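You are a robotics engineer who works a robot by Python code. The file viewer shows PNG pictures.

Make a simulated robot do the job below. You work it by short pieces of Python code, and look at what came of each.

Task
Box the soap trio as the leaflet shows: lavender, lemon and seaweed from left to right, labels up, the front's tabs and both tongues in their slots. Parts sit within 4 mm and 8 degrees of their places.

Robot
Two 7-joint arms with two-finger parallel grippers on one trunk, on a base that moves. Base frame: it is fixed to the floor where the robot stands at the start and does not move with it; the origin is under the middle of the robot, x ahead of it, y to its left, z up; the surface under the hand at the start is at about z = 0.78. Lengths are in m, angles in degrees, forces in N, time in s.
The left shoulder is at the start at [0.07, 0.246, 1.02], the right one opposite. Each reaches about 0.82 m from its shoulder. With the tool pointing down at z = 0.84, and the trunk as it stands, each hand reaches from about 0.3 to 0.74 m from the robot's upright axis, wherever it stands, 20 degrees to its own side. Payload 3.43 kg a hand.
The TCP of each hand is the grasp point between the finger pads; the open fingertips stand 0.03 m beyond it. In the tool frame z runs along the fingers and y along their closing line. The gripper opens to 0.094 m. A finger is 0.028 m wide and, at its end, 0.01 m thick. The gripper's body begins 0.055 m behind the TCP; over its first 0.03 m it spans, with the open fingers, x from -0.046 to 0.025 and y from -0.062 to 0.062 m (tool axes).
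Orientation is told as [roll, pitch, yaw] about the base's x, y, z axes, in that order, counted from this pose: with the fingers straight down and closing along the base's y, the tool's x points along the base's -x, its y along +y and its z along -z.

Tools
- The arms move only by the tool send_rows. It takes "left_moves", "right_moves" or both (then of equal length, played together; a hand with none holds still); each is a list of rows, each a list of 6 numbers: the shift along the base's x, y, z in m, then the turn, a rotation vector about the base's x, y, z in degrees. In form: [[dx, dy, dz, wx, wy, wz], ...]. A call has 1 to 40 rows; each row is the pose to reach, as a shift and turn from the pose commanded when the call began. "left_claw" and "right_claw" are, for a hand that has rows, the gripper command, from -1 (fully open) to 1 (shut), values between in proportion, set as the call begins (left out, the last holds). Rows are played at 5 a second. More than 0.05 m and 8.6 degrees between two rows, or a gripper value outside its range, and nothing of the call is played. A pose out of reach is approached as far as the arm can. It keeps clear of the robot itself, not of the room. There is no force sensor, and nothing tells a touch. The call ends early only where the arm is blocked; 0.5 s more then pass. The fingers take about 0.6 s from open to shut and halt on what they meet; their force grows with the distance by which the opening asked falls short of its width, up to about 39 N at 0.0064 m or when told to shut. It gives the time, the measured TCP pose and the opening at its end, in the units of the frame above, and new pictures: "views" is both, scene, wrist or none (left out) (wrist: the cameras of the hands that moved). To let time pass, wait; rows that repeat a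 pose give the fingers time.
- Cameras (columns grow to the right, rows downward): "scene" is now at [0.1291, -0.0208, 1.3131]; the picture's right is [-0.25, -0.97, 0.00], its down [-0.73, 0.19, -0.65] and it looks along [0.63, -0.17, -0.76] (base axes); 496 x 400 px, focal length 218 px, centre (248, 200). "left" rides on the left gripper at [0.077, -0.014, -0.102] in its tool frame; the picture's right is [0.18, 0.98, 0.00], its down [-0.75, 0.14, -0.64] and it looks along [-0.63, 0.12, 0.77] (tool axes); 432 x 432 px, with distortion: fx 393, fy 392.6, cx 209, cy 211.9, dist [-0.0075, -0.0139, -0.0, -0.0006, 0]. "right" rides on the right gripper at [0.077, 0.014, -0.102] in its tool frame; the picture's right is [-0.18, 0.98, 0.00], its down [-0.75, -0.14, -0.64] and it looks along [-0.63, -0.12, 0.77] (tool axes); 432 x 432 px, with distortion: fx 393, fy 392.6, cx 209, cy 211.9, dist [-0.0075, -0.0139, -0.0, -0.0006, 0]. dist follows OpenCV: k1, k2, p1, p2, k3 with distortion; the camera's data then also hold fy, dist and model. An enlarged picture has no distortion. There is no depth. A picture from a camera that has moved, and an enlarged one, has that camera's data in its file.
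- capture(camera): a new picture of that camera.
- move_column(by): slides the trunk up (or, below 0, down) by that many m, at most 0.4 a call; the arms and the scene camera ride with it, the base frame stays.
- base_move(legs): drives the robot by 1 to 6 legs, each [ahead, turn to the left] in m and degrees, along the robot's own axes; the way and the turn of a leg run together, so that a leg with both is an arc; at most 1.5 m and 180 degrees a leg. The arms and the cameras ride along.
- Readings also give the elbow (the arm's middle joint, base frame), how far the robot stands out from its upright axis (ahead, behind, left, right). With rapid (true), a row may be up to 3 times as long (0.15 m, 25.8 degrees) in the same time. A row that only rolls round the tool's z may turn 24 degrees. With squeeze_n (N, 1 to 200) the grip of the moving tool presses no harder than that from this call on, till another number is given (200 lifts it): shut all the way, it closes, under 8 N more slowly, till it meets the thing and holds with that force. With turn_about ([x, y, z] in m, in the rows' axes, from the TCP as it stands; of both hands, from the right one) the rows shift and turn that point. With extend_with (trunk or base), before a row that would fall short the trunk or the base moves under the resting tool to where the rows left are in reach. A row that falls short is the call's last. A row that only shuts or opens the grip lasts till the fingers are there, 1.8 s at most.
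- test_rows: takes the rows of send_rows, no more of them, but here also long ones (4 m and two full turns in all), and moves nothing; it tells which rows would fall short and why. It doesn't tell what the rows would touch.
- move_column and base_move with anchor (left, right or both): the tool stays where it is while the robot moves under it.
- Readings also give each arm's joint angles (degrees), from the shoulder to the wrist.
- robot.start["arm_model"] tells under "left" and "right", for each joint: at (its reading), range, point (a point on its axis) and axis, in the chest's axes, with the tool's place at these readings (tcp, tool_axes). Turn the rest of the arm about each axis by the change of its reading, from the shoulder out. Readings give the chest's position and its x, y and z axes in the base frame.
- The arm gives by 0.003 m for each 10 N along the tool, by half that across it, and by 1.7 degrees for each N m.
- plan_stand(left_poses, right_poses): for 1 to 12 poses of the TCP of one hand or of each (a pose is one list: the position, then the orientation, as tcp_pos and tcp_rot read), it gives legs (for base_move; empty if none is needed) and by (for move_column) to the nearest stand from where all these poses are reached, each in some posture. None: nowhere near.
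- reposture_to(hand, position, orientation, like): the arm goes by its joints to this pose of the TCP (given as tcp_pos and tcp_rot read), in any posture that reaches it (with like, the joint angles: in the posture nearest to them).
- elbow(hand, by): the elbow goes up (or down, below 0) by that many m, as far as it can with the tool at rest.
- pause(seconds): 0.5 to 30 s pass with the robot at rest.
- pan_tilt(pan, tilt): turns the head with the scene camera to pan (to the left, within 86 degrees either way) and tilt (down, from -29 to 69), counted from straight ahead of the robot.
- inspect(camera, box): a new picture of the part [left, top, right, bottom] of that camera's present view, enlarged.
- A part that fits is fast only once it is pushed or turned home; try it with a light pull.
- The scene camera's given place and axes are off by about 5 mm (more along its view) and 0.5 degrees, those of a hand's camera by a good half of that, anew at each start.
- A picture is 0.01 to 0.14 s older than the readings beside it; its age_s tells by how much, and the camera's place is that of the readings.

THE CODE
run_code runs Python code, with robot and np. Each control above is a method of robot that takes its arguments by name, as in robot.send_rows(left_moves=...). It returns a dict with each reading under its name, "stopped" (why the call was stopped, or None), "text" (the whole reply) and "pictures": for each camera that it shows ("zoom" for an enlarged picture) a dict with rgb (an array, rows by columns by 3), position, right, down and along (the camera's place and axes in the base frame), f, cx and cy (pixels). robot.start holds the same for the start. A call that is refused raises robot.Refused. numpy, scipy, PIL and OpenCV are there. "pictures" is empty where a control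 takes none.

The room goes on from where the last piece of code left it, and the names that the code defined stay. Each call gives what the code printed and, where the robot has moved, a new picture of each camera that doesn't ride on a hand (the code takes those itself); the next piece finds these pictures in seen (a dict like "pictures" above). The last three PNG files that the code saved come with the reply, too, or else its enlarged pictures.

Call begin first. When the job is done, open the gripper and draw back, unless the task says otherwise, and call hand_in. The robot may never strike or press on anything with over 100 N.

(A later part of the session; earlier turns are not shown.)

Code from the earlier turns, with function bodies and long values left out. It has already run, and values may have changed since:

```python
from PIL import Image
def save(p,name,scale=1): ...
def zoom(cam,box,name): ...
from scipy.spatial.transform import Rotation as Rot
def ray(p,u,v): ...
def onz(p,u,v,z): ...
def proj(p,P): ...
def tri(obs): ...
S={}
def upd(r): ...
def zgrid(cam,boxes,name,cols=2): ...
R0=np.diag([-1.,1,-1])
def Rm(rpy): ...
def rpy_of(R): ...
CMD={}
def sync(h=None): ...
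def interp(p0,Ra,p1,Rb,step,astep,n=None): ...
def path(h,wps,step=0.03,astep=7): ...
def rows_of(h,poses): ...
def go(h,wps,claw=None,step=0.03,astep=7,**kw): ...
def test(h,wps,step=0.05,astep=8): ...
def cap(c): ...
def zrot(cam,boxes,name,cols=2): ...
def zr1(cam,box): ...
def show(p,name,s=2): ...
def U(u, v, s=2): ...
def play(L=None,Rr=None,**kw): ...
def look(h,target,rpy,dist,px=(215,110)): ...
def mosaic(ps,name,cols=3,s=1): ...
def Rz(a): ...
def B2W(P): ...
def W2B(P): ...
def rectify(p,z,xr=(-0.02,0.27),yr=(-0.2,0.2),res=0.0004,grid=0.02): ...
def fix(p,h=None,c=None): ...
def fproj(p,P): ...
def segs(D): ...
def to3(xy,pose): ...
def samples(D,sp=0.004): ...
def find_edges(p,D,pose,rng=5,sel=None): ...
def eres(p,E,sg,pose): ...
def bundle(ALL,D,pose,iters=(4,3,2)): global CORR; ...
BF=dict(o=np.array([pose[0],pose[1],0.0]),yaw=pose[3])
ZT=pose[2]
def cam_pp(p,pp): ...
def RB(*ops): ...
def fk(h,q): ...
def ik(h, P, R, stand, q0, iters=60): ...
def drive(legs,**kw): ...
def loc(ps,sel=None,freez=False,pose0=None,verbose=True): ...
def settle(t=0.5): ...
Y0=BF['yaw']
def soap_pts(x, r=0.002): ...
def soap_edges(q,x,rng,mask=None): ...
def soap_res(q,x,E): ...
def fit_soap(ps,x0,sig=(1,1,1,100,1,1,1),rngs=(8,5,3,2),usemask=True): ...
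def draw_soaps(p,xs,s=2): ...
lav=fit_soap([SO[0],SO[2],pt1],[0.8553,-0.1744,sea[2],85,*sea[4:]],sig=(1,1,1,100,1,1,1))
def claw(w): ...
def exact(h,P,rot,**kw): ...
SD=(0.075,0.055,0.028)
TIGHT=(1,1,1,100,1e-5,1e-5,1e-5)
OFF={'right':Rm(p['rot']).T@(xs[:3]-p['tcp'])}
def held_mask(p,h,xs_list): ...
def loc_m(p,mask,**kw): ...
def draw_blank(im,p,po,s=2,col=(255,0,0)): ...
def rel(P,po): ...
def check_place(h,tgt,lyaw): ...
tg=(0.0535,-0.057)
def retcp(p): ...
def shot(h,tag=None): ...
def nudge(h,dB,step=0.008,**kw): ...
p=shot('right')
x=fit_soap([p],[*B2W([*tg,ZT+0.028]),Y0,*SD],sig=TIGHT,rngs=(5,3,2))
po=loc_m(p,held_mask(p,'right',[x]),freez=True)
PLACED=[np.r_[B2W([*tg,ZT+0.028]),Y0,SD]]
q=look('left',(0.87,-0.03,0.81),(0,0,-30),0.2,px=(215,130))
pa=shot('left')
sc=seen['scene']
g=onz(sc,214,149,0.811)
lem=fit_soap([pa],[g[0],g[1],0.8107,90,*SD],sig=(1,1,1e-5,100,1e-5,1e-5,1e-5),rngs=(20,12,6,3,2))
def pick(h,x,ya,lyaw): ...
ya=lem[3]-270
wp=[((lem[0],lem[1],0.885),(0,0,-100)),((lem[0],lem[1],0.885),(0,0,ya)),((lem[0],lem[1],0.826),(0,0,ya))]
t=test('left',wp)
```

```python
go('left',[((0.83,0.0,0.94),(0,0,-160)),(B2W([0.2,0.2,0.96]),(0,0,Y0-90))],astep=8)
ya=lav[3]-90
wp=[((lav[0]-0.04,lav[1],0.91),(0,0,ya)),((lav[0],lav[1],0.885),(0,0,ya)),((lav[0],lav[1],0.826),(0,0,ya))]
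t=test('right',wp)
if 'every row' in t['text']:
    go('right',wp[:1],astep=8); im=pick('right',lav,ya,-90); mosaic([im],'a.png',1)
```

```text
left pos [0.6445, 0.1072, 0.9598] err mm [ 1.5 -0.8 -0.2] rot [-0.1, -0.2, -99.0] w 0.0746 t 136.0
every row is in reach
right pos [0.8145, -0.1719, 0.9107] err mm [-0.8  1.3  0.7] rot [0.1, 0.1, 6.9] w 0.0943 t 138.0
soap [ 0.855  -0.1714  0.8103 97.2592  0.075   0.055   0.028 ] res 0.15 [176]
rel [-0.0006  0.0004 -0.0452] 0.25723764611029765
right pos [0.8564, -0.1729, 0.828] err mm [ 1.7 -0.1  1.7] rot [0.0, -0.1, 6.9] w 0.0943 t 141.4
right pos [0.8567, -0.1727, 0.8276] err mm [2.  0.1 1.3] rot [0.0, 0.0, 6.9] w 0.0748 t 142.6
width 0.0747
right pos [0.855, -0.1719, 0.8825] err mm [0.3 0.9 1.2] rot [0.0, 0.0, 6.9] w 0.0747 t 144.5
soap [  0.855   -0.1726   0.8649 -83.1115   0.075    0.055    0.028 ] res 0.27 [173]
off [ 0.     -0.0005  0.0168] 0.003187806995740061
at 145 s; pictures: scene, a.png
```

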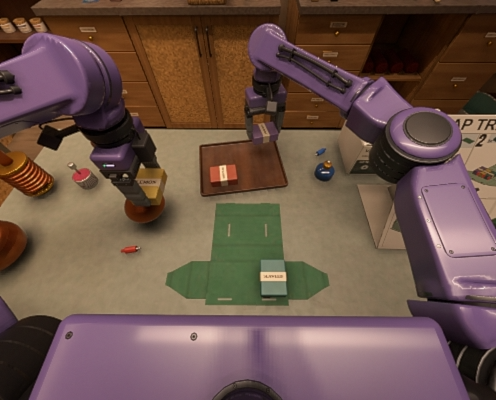

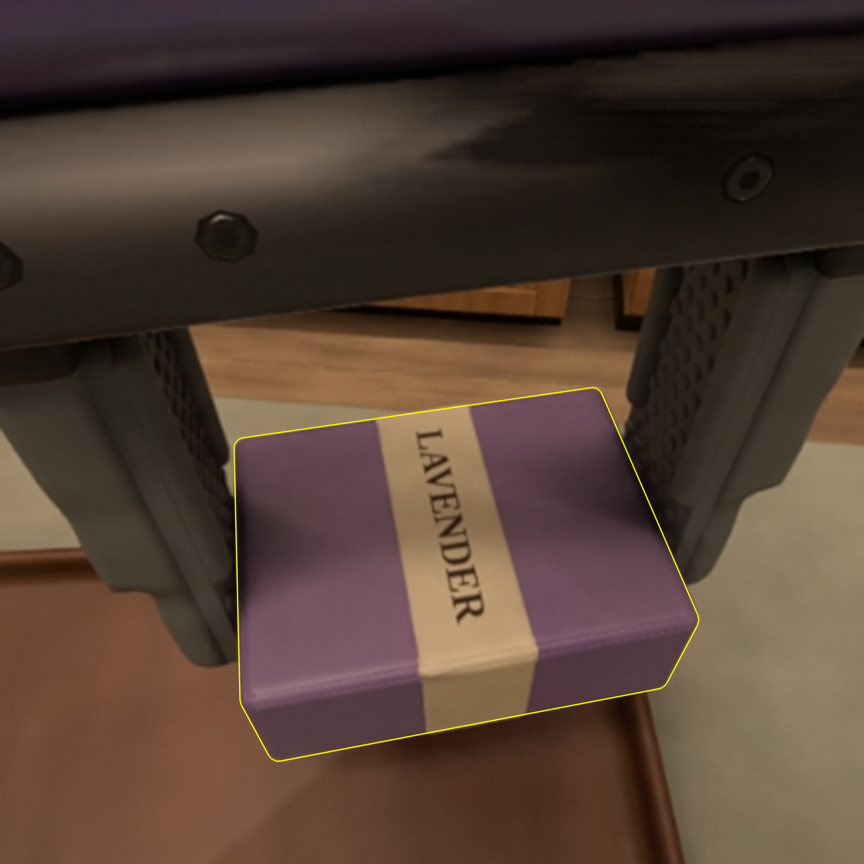

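```python
go('right',[((0.8,-0.2,0.94),(0,0,20)),(B2W([0.24,-0.17,0.97]),(0,0,Y0+60))],astep=8)
r=drive([[-0.13,0]])
tg=(0.0535,0.0003); yp=Y0-90+0.25
P=B2W([*tg,ZT+0.028])-Rm((0,0,yp))@OFF['left']
go('right',[(B2W([0.12,-0.22,0.97]),(0,0,Y0+90))],astep=8)
wp=[(P+[0,0,0.09],(0,0,yp)),(P+[0,0,0.036],(0,0,yp))]
t=test('left',wp)
if 'every row' in t['text']:
    go('left',wp,step=0.025); settle(); e,po=check_place('left',tg,90)
```

```text
right pos [0.6276, -0.2619, 0.9716] err mm [2.4 1.8 1.6] rot [0.0, 0.2, 50.8] w 0.0747 t 147.6
None [0.1146, -0.0202, -8.7] []
right pos [0.4991, -0.2956, 0.969] err mm [ 0.2 -1.  -1. ] rot [0.2, -0.2, 81.0] w 0.0747 t 151.1
every row is in reach
left pos [0.4667, -0.0651, 0.8595] err mm [-0.8  2.  -1.8] rot [-0.1, -0.2, -98.9] w 0.0746 t 154.1
loc n [23] res 0.12 shift in box frame mm [-0.  -0.3  1. ] dyaw 0.02
soap error mm (X,Y,height over card) [ 0.1  0.8 33.7] yaw 0.03
at 155 s; pictures: scene, a.png
```

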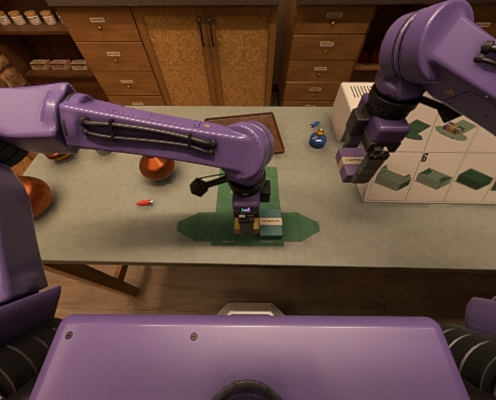

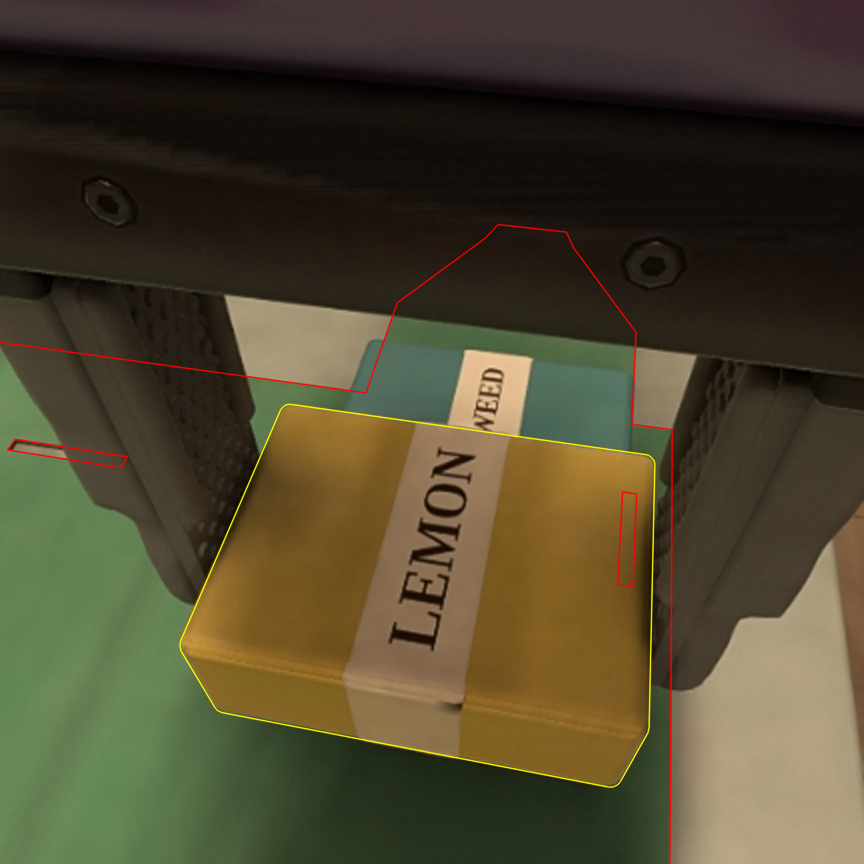

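```python
def set_down(h,e,tg):
    nudge(h,[-e[0],-e[1]+0.001,0],quiet=True); nudge(h,[0,0,-e[2]+0.003],step=0.006); nudge(h,[0,-0.001,0],quiet=True); nudge(h,[0,0,-0.0038],step=0.002); settle()
    pd=shot(h)
    (play(L=[CMD[h]],lc=-1) if h=='left' else play(Rr=[CMD[h]],rc=-1)); settle()
    nudge(h,[0,0,0.075],step=0.015); settle(); p=shot(h)
    x=fit_soap([p],[*B2W([*tg,ZT+0.028]),Y0,*SD],sig=TIGHT,rngs=(5,3,2)); po=loc_m(p,held_mask(p,h,[x]+PLACED),freez=True); print('soap in box',rel(x[:3],po)*1000,x[3]-po[3])
    PLACED.append(np.r_[B2W([*tg,ZT+0.028]),Y0,SD])
    mosaic([draw_blank(draw_soaps(p,PLACED),p,po)],'a.png',1)
set_down('left',e,tg)
```

```text
left pos [0.4684, -0.0661, 0.8302] err mm [ 0.9  0.8 -0.4] rot [-0.1, -0.1, -98.9] w 0.0746 t 156.5
left pos [0.4676, -0.0663, 0.826] err mm [ 0.3  1.6 -0.8] rot [-0.1, -0.1, -98.9] w 0.0746 t 158.0
left pos [0.4677, -0.0664, 0.8258] err mm [ 0.4  1.5 -1. ] rot [-0.1, -0.1, -98.9] w 0.0941 t 159.0
left pos [0.4688, -0.0673, 0.9011] err mm [ 1.5  0.6 -0.7] rot [-0.1, -0.2, -98.9] w 0.0941 t 161.0
soap [ 0.4673 -0.0671  0.8084 -9.1678  0.075   0.055   0.028 ] res 0.06 [132]
loc n [67] res 0.08 shift in box frame mm [0.4 0.8 1.2] dyaw -0.02
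soap in box [53.1258 -0.9293 26.5925] -0.23195804933643238
at 162 s; pictures: scene, a.png
```

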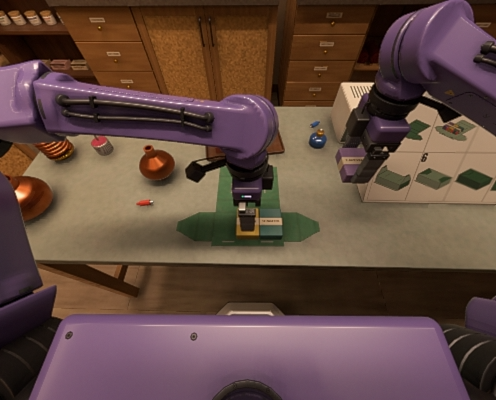

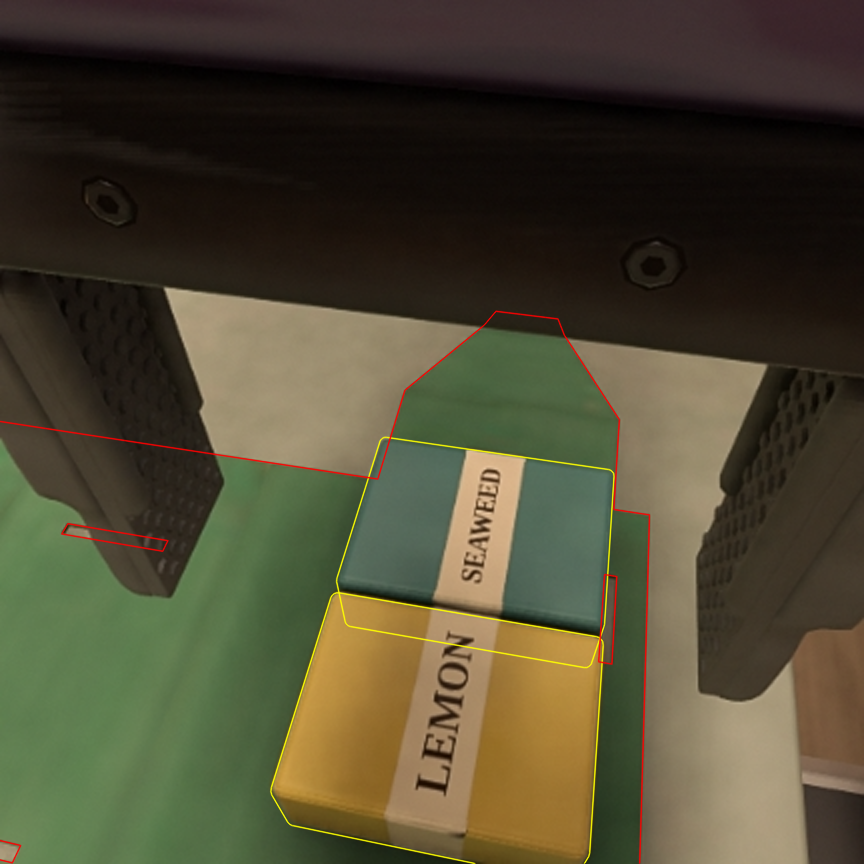

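```python
go('left',[(B2W([0.06,0.08,0.95]),None),(B2W([0.08,0.28,0.97]),None)])
tg=(0.0535,0.0565); yp=Y0+90
P=B2W([*tg,ZT+0.028])-Rm((0,0,yp))@OFF['right']
wp=[(P+[0,0,0.09],(0,0,yp)),(P+[0,0,0.037],(0,0,yp))]
t=test('right',wp)
if 'every row' in t['text']:
    go('right',wp,step=0.025); settle(); e,po=check_place('right',tg,-90)
```

```text
left pos [0.5345, 0.207, 0.9715] err mm [-2.4  1.4  1.5] rot [-0.1, -0.2, -98.5] w 0.0941 t 164.3
every row is in reach
right pos [0.4752, -0.0107, 0.8622] err mm [-0.3  0.3 -0.2] rot [0.2, -0.2, 81.0] w 0.0747 t 167.9
loc n [32] res 0.09 shift in box frame mm [-0.7  0.9  0.3] dyaw 0.04
soap error mm (X,Y,height over card) [-0.6 -1.8 35.6] yaw -0.13
at 168 s; pictures: scene, a.png
```

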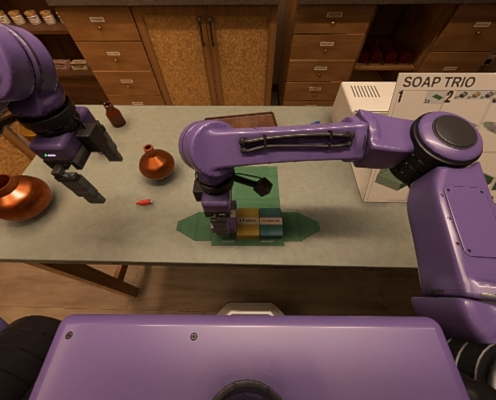

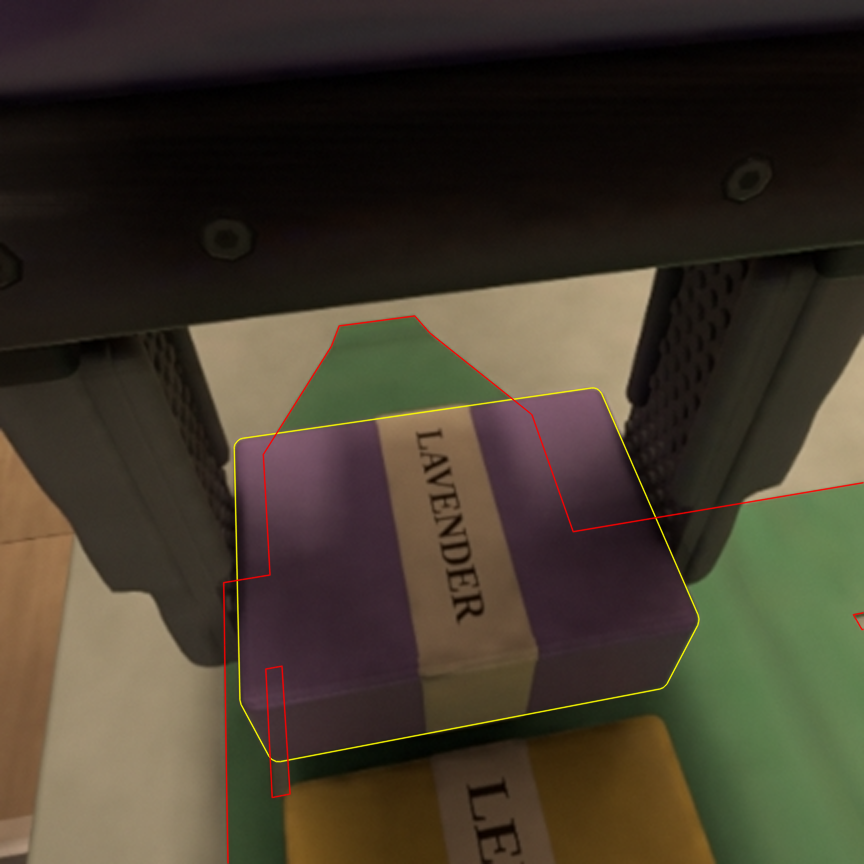

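```python
set_down('right',e,tg)
q=look('right',B2W([0.05,0.0,0.80]),(0,0,Y0),0.27,px=(240,110))
go('right',[(q,(0,0,Y0))],astep=8); settle(); p=shot('right'); po=loc_m(p,held_mask(p,'right',PLACED),freez=True)
Image.fromarray(rectify(fix(p),po[2]+0.027,xr=(-0.01,0.11),yr=(-0.1,0.1),res=0.0002,grid=0.01)).save('b.png')
```

```text
right pos [0.4767, -0.0085, 0.8296] err mm [ 0.1 -0.2 -0.3] rot [0.2, -0.1, 81.0] w 0.0747 t 170.7
right pos [0.4761, -0.0093, 0.8271] err mm [-0.3  0.   1. ] rot [0.2, -0.2, 80.9] w 0.0747 t 171.9
right pos [0.4764, -0.0093, 0.8267] err mm [-0.   0.   0.6] rot [0.2, -0.2, 80.9] w 0.0936 t 173.0
right pos [0.4785, -0.0108, 0.8992] err mm [ 2.1 -1.5 -1.9] rot [0.2, -0.2, 80.9] w 0.0936 t 175.1
soap [ 0.4753 -0.0113  0.8079 -8.9437  0.075   0.055   0.028 ] res 0.13 [109]
loc n [80] res 0.10 shift in box frame mm [-0.7 -0.9  0.4] dyaw -0.02
soap in box [53.4355 57.0788 26.8351] -0.007580492522929916
right pos [0.4229, -0.0736, 0.9415] err mm [ 0.8 -0.4 -0.1] rot [0.3, -0.3, -8.7] w 0.0936 t 178.5
loc n [105] res 0.07 shift in box frame mm [ 0.6 -0.2 -0.5] dyaw 0.07
at 179 s; pictures: scene, a.png, b.png
```

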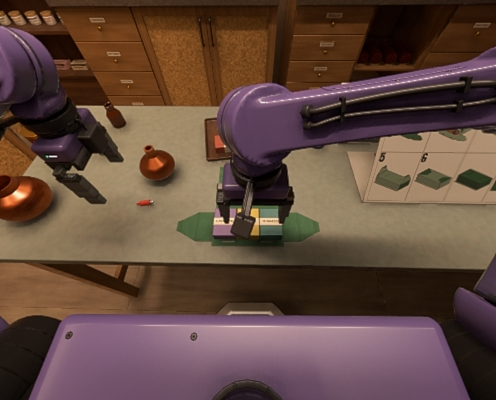

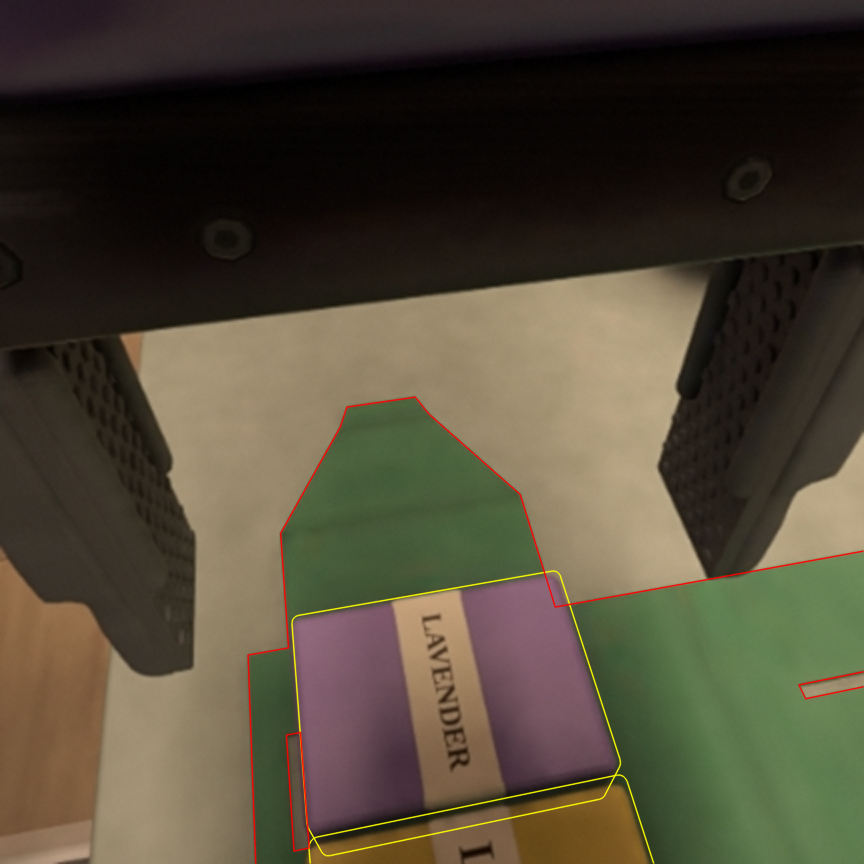

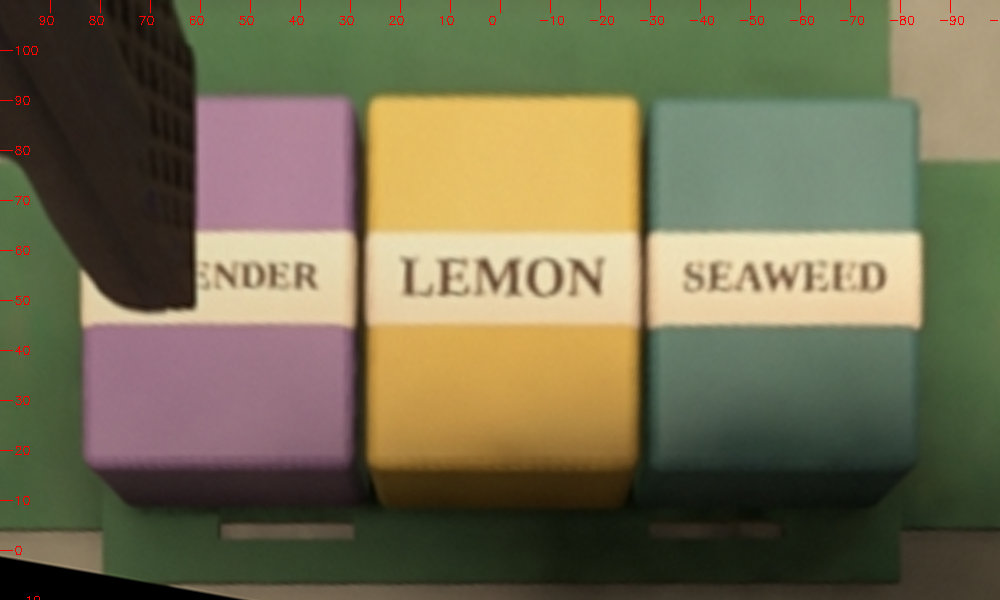

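```python
def Rx(a): return Rot.from_euler('x',a,degrees=True).as_matrix()
def Ry(a): return Rot.from_euler('y',a,degrees=True).as_matrix()
def OB(yaw,ty=0,tx=0): return Rx(tx)@Ry(ty)@Rz(yaw)@R0      # orientation in the box frame
def PB(pt,Rb,tp=(0,0,0.03)):
    # world pose that puts tool point tp at box point pt (z counted from the card's top)
    Rw=Rz(BF['yaw'])@Rb
    return (B2W([pt[0],pt[1],pt[2]+ZT])-Rw@np.array(tp),Rw)
def grip(h,w=None,c=None,**kw):
    c=claw(w) if c is None else c
    r=(play(L=[CMD[h]],lc=c,**kw) if h=='left' else play(Rr=[CMD[h]],rc=c,**kw)); return r
def tipB(h,tp,p=None,sel=None,xs=None,verbose=False):
    p=p or shot(h); po=loc_m(p,held_mask(p,h,PLACED if xs is None else xs),freez=True,sel=sel,verbose=verbose)
    v=rel(p['tcp']+p['R']@np.array(tp),po); return v,po,p
def cmdB(h,tp): return W2B(CMD[h][0]+CMD[h][1]@np.array(tp))-[0,0,ZT]
def readB(h,tp): return W2B(np.array(S[h+'_tcp_pos'])+Rm(S[h+'_tcp_rot'])@np.array(tp))-[0,0,ZT]
TPR=(0,-0.047,0.03); RL=OB(90,ty=4)
wp=[PB((0.25,-0.015,0.1),RL,TPR),PB((0.262,-0.015,0.01),RL,TPR)]
t=test('right',wp); go('right',wp,astep=8,squeeze_n=200)
for z in (0.006,0.003,0.001,-0.0005,-0.002,-0.0035):
    go('right',[PB((0.262,-0.015,z),RL,TPR)],quiet=True); settle()
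    v,po,p=tipB('right',TPR,verbose=True); print('cmd',cmdB('right',TPR)*1000,'cam',v*1000,'read',readB('right',TPR)*1000)
mosaic([draw_blank(draw_soaps(p,[]),p,po)],'a.png',1)
```

```text
every row is in reach
right pos [0.6253, -0.1072, 0.8219] err mm [-1.4 -0.1 -2. ] rot [4.0, 0.0, 80.9] w 0.0936 t 182.7
loc n [51] res 0.20 shift in box frame mm [ 0.4  0.7 -0.3] dyaw 0.07
cmd [262. -15.   6.] cam [260.4406 -16.4265   5.3723] read [262.1241 -14.4528   5.1102]
loc n [45] res 0.21 shift in box frame mm [-0.2  0.2 -1. ] dyaw 0.07
cmd [262. -15.   3.] cam [260.547  -17.4295   2.2101] read [260.7874 -14.9661   1.7102]
loc n [47] res 0.17 shift in box frame mm [-1.5  1.1  1. ] dyaw 0.01
cmd [262. -15.   1.] cam [260.6425 -16.2114  -0.0652] read [260.0959 -15.0745   1.1102]
loc n [45] res 0.21 shift in box frame mm [-1.4  0.2  1. ] dyaw 0.07
cmd [262.  -15.   -0.5] cam [261.1782 -16.408   -0.2447] read [260.7261 -15.3501   0.9454]
loc n [44] res 0.15 shift in box frame mm [-0.6  1.  -0. ] dyaw 0.07
cmd [262. -15.  -2.] cam [261.1349 -16.4851  -0.1985] read [261.9179 -14.4623  -0.4545]
loc n [46] res 0.19 shift in box frame mm [0.9 1.2 1.3] dyaw 0.04
cmd [262.  -15.   -3.5] cam [261.1953 -16.4932  -0.3144] read [262.0885 -14.4729  -0.4605]
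at 189 s; pictures: scene, a.png
```

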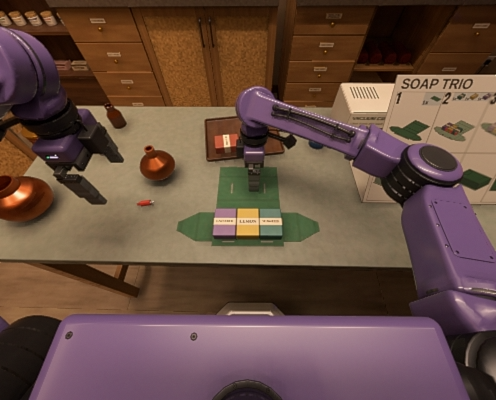

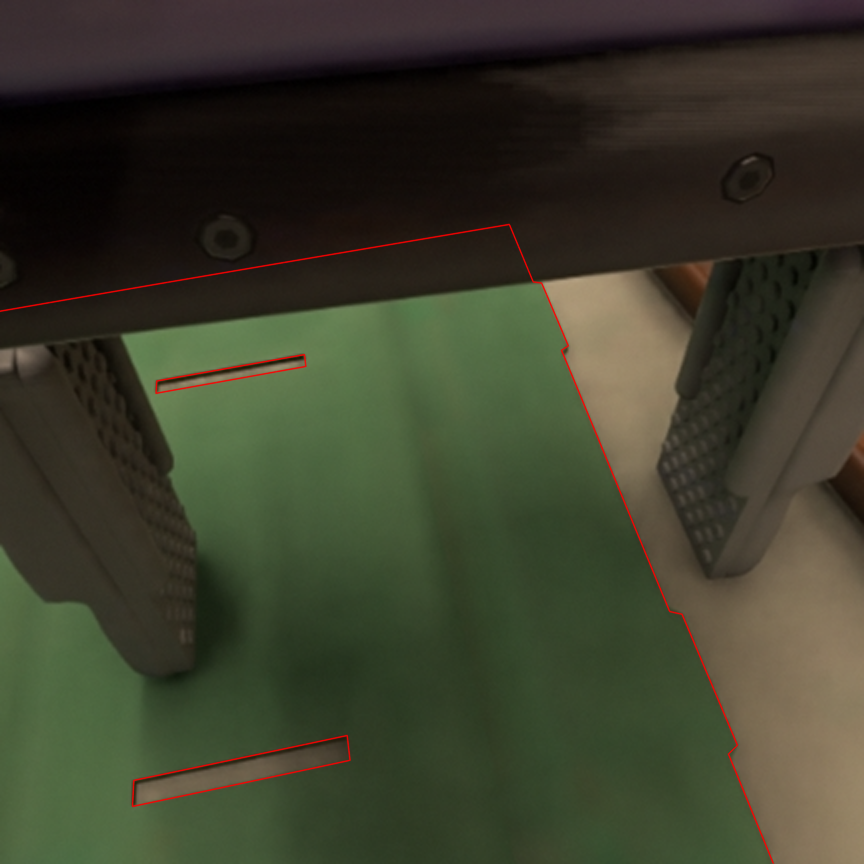

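```python
go('right',[PB((0.262,-0.015,0.003),RL,TPR)],quiet=True)
TPL=(0.013,0,0.03); RH=OB(-90,tx=-22)
wp=[PB((0.165,0.12,0.12),RH,TPL),PB((0.165,0.07,0.05),RH,TPL),PB((0.165,0.07,0.008),RH,TPL)]
t=test('left',wp)
if 'every row' in t['text']:
    go('left',wp,claw=1,squeeze_n=10); settle()
    v,po,p=tipB('left',TPL,verbose=True); print('cmd',cmdB('left',TPL)*1000,'cam',v*1000,'read',readB('left',TPL)*1000)
    pr=shot('right'); mosaic([draw_blank(draw_soaps(p,[]),p,po),draw_soaps(pr,[])],'a.png',2,0.75)
```

```text
every row is in reach
left pos [0.5858, -0.0177, 0.8212] err mm [-2.4 -1.9 -0.1] rot [-0.1, -21.9, -99.0] w 0.0521 t 192.6
loc n [48] res 0.08 shift in box frame mm [-0.3  1.8  0.1] dyaw -0.04
cmd [165.  70.   8.] cam [164.1716  67.6516   7.1278] read [163.3878  67.9235   7.5534]
at 194 s; pictures: scene, a.png
```

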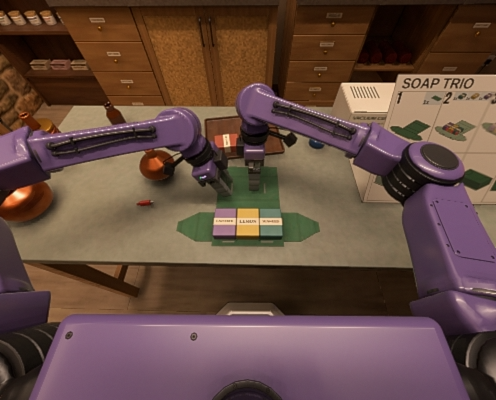

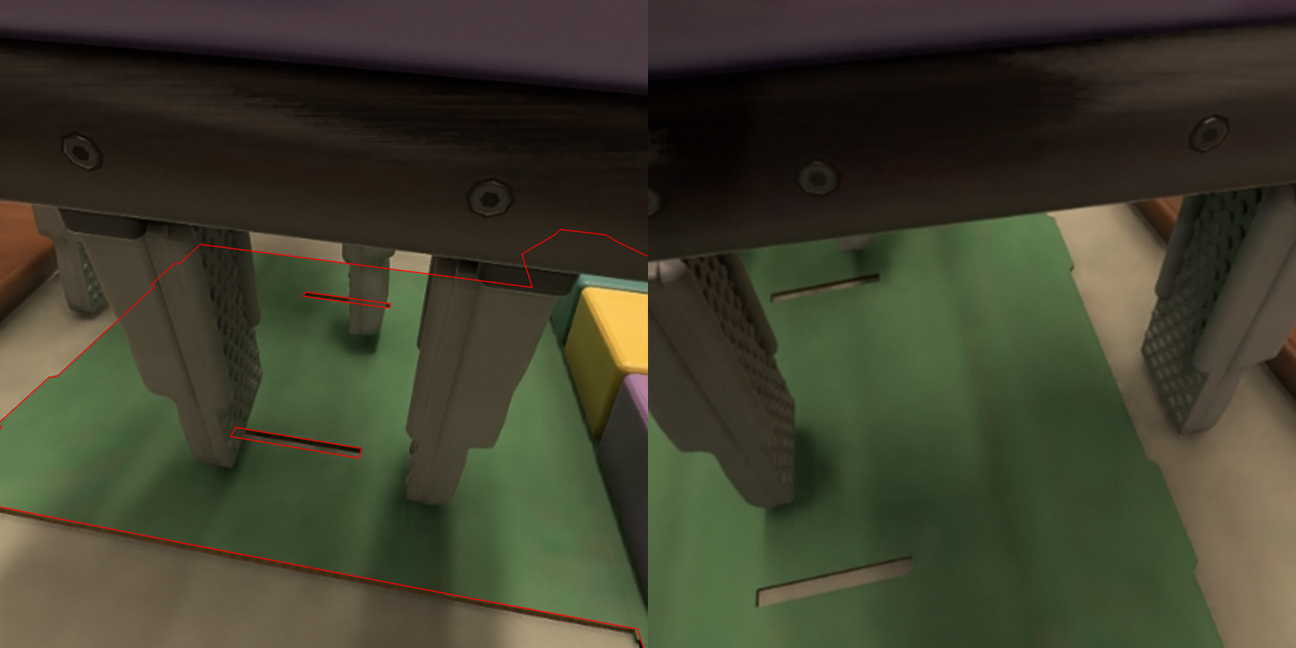

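```python
print(S['left_width'])
go('left',[PB((0.156,0.072,0.008),RH,TPL)],claw=claw(0.035),squeeze_n=200); settle(); print(S['left_width'])
for z in (0.003,0.0,-0.002,-0.004):
    go('left',[PB((0.156,0.072,z),RH,TPL)],quiet=True); settle()
    v,po,p=tipB('left',TPL); print('cmd',cmdB('left',TPL)*1000,'cam',v*1000,'read',readB('left',TPL)*1000)
```

```text
0.0406
left pos [0.5807, -0.0143, 0.8201] err mm [ 1.1 -1.8 -1.2] rot [-0.1, -21.9, -98.8] w 0.0348 t 196.3
0.0348
cmd [156.  72.   3.] cam [155.1488  70.2831   1.9024] read [155.9698  71.0038   2.8533]
cmd [156.  72.   0.] cam [155.4543  70.3755   0.844 ] read [154.5558  70.6727   0.8534]
cmd [156.  72.  -2.] cam [155.5517  70.2291   0.6191] read [154.5928  70.6576   0.7507]
cmd [156.  72.  -4.] cam [155.5797  70.214    0.4912] read [154.5942  70.6574   0.6507]
at 201 s; pictures: scene
```

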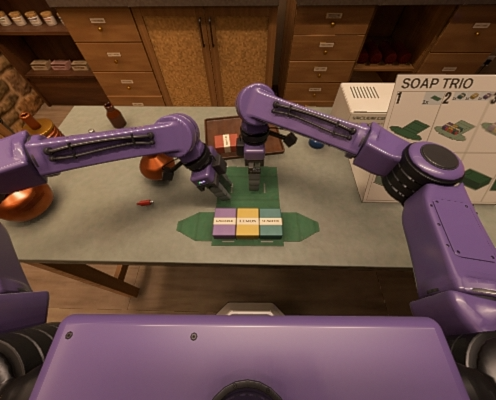

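```python
for X in (0.257,0.2545,0.253,0.2515,0.2505):
    go('right',[PB((X,-0.015,0.0003),RL,TPR)],quiet=True); settle()
    v,po,p=tipB('right',TPR); print('cmd',cmdB('right',TPR)*1000,'cam',v*1000,'read',readB('right',TPR)*1000,S['right_width'],'yaw',round(po[3]-Y0,2))
def zz(cam,box): 
    z=dict(robot.inspect(camera=cam,box=box)['pictures']['zoom']); return z
z=zz('right',[30,110,150,230]); mosaic([draw_soaps(p,[],s=1),z],'a.png',2,1.4)
```

```text
cmd [257.  -15.    0.3] cam [255.8466 -16.3103   0.2381] read [256.4312 -13.9829   0.1318] 0.0937 yaw -0.03
cmd [254.5 -15.    0.3] cam [253.1913 -16.4078   0.4299] read [254.4282 -15.4104   0.7318] 0.0937 yaw -0.04
cmd [253.  -15.    0.3] cam [251.8142 -16.6001   0.8186] read [252.7039 -15.2163   1.0884] 0.0933 yaw 0.06
cmd [251.5 -15.    0.3] cam [251.6784 -16.7293   0.8296] read [252.564  -15.2475   1.0668] 0.0937 yaw -0.02
cmd [250.5 -15.    0.3] cam [250.3748 -17.034    1.0915] read [250.3426 -16.2951   1.8884] 0.0938 yaw 0.01
at 207 s; pictures: scene, a.png
```

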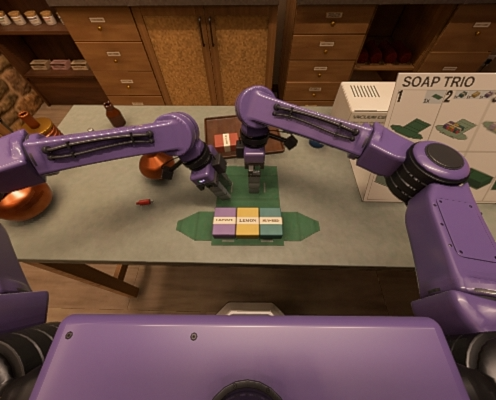

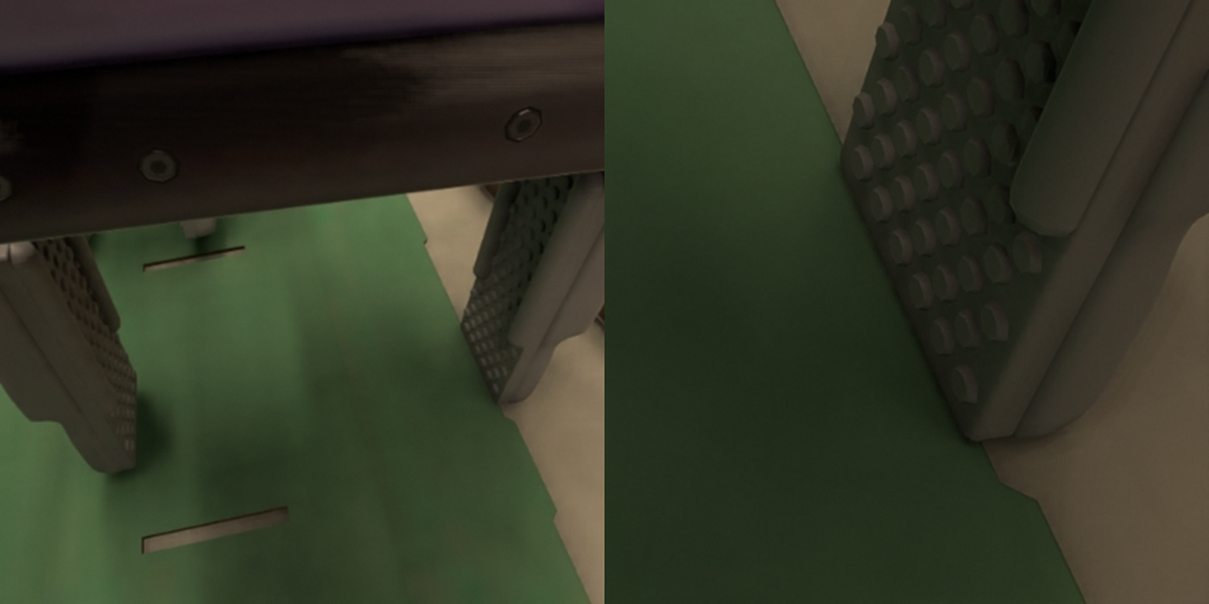

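```python
go('right',[PB((0.2505,-0.015,0.005),RL,TPR)],quiet=True)
RL=OB(90,ty=1.3)
go('right',[PB((0.259,-0.015,0.005),RL,TPR),PB((0.259,-0.015,-0.001),RL,TPR)],quiet=True,step=0.005)
def boxR(p,po): return rpy_of(Rz(-po[3])@p['R'])
for X in (0.259,0.256,0.254,0.2525,0.251,0.2495):
    go('right',[PB((X,-0.015,-0.001),RL,TPR)],quiet=True); settle()
    v,po,p=tipB('right',TPR); print('cmd',cmdB('right',TPR)*1000,'cam',v*1000,np.round(boxR(p,po),1),S['right_width'],'yaw',round(po[3]-Y0,2))
z=zz('right',[30,110,150,230]); mosaic([draw_soaps(p,[],s=1),z],'a.png',2,1.4)
```

```text
cmd [259. -15.  -1.] cam [258.5612 -17.2291  -0.7809] [ 1.3  0.1 89.8] 0.0935 yaw 0.12
cmd [256. -15.  -1.] cam [256.1892 -17.421   -0.7958] [ 1.2 -0.1 89.9] 0.0938 yaw -0.01
cmd [254. -15.  -1.] cam [254.806  -17.6734  -0.7286] [ 1.2  0.1 89.8] 0.0938 yaw 0.06
cmd [252.5 -15.   -1. ] cam [252.2374 -29.9267  -0.1392] [ 1.1 -0.1 89.9] 0.0937 yaw -0.07
cmd [251. -15.  -1.] cam [251.8486 -17.9455  -0.7543] [ 1.  -0.  89.9] 0.0937 yaw 0.03
cmd [249.5 -15.   -1. ] cam [251.8063 -17.9639  -0.7531] [ 1.   0.  89.9] 0.0938 yaw -0.08
at 214 s; pictures: scene, a.png
```

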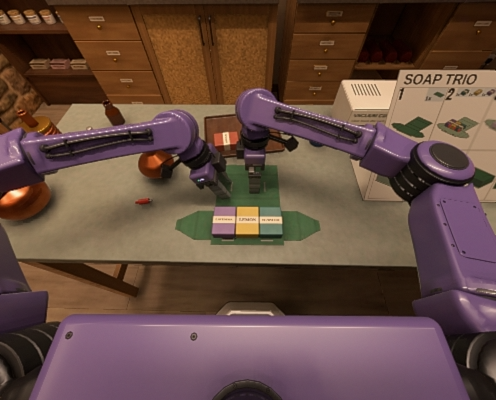

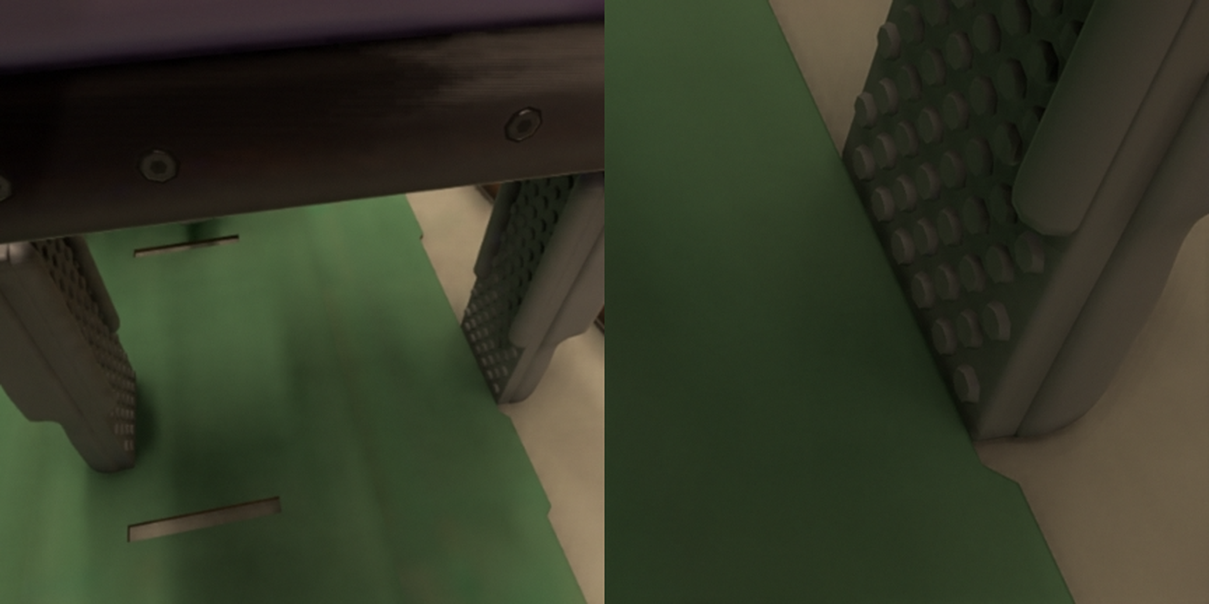

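```python
XC=0.2147; LF=0.0378
def arcp(th,inter=0.003): 
    t=np.radians(th); return (XC+(LF-inter)*np.cos(t),-0.015,(LF-inter)*np.sin(t)+0.0003)
ps=[PB(arcp(th),RL,TPR) for th in (1,3,6,9,12,16,20)]
play(Rr=ps); settle(); p=shot('right'); pl=shot('left'); print(readB('right',TPR)*1000,cmdB('right',TPR)*1000)
mosaic([p,pl],'a.png',2,1.5)
```

```text
right pos [0.6114, -0.1054, 0.8236] err mm [ 0.6 -0.8 -0.3] rot [1.4, 0.1, 80.9] w 0.0936 t 216.0
[247.8922 -16.0379  11.798 ] [247.4013 -15.      12.2023]
at 216 s; pictures: scene, a.png
```

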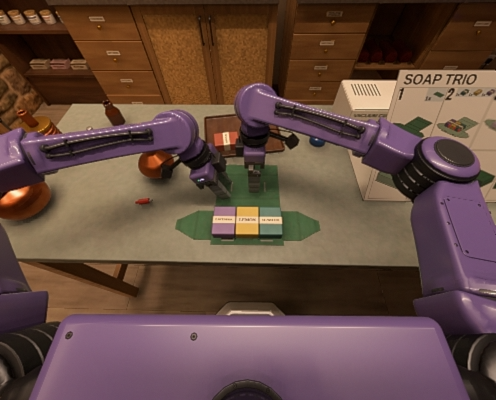

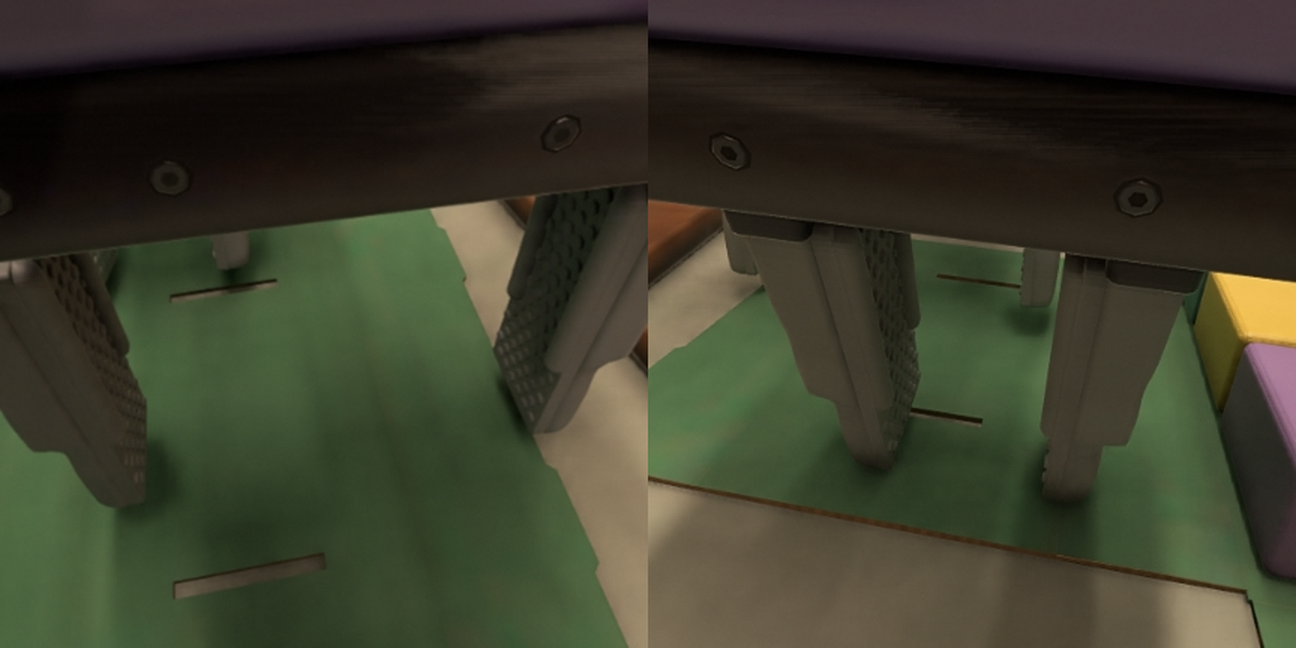

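```python
go('right',[PB((0.258,-0.015,0.008),RL,TPR),PB((0.258,-0.015,-0.0005),RL,TPR)],quiet=True,step=0.005)
ims=[]
base_sel=lambda xy: xy[0]<0.21
for X,z in ((0.254,-0.0005),(0.2515,-0.0005),(0.251,-0.0003),(0.251,0.0004),(0.251,0.0011),(0.251,0.0018),(0.251,0.0026),(0.251,0.0035)):
    go('right',[PB((X,-0.015,z),RL,TPR)],quiet=True); settle()
    v,po,p=tipB('right',TPR,sel=base_sel); print('cmd',cmdB('right',TPR)*1000,'cam',v*1000,np.round(boxR(p,po),1),S['right_width'],'yaw',round(po[3]-Y0,2))
    ims.append(zz('right',[45,115,117,187]))
mosaic(ims[2:],'a.png',3,1)
```

```text
cmd [254.  -15.   -0.5] cam [254.2718 -16.293   -1.3661] [ 1.2 -0.1 90.3] 0.0936 yaw -0.51
cmd [251.5 -15.   -0.5] cam [252.2448 -17.3285  -0.6421] [ 1.2  0.1 90. ] 0.094 yaw -0.11
cmd [251.  -15.   -0.3] cam [314.1153 -16.37    -0.5823] [ 1.1  0.1 89.9] 0.0941 yaw -0.06
cmd [251.  -15.    0.4] cam [251.7821 -16.6507  -0.8586] [ 1.2  0.  90.2] 0.0936 yaw -0.55
cmd [251.  -15.    1.1] cam [250.1074 -17.6971   0.1233] [ 1.3  0.1 89.6] 0.0936 yaw 0.05
cmd [251.  -15.    1.8] cam [252.1547 -17.7265   0.2719] [ 1.3  0.1 89.6] 0.0936 yaw 0.01
cmd [251.  -15.    2.6] cam [324.5661 -15.4518   1.8562] [ 1.3  0.2 90. ] 0.0936 yaw -0.23
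cmd [251.  -15.    3.5] cam [250.6868 -18.333    4.7665] [ 1.2  0.1 89.6] 0.0937 yaw 0.1
at 225 s; pictures: scene, a.png
```

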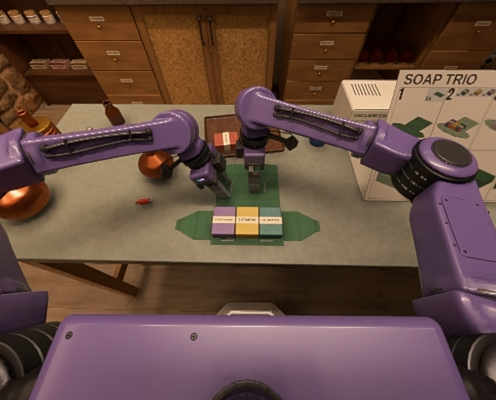

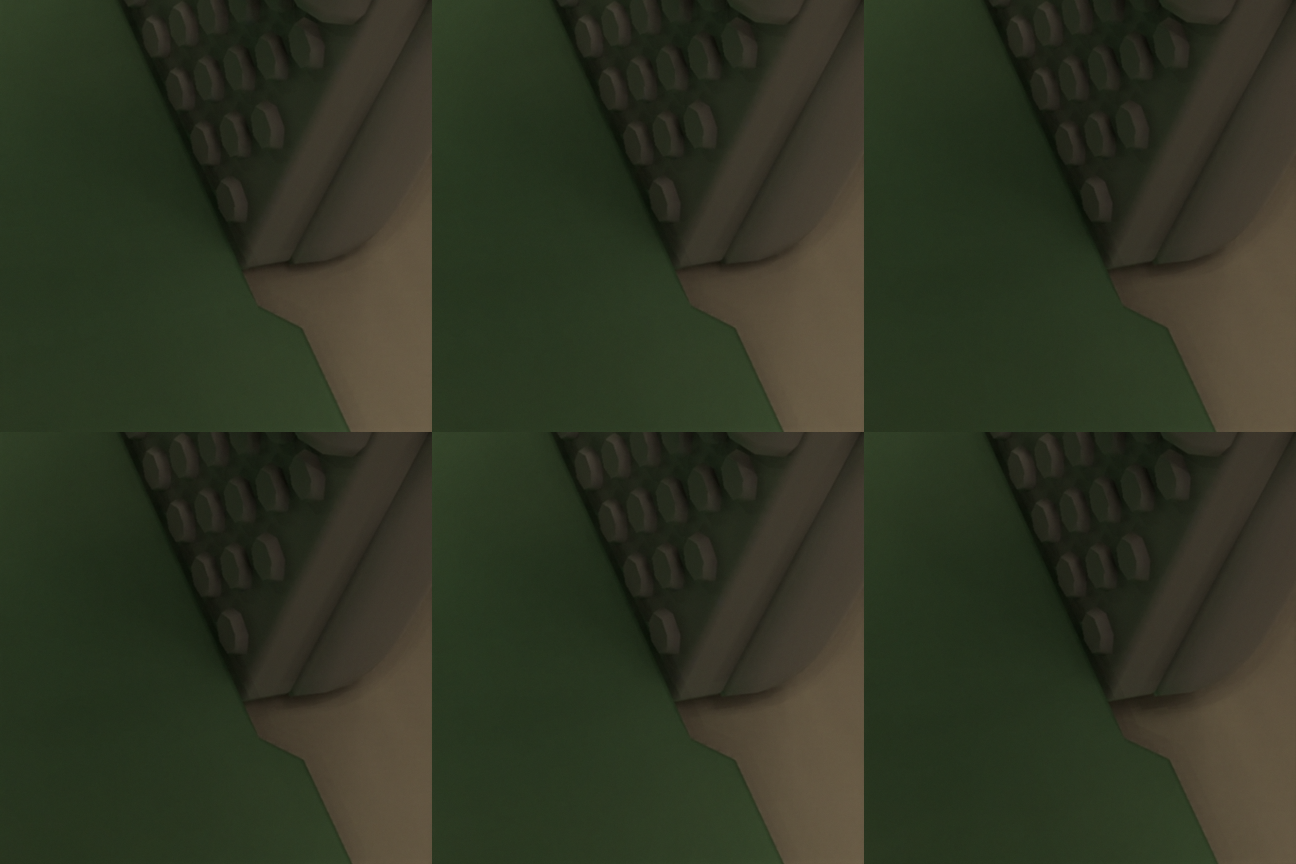

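```python
ims=[]
for th in (7,10,13,17,21,26):
    go('right',[PB(arcp(th,0.0013),RL,TPR)],quiet=True,step=0.001); settle()
    print(th,readB('right',TPR)*1000,cmdB('right',TPR)*1000,S['right_width'])
    ims.append(zz('right',[45,115,117,187]))
mosaic(ims,'a.png',3,0.8); p=shot('right'); pl=shot('left'); mosaic([p,pl],'b.png',2,1.5)
```

```text
7 [251.2817 -15.7896   4.498 ] [250.9279 -15.       4.7482] 0.0936
10 [251.3286 -16.0052   7.398 ] [250.6455 -15.       6.6382] 0.0937
13 [250.9394 -15.431    7.698 ] [250.2645 -15.       8.5107] 0.0936
17 [249.4636 -14.948   11.5979] [249.6051 -15.      10.9716] 0.0935
21 [248.739  -16.7824  12.2979] [248.7757 -15.      13.3804] 0.0935
26 [248.371  -15.7266  16.8979] [247.506  -15.      16.3005] 0.0935
at 234 s; pictures: scene, a.png, b.png
```

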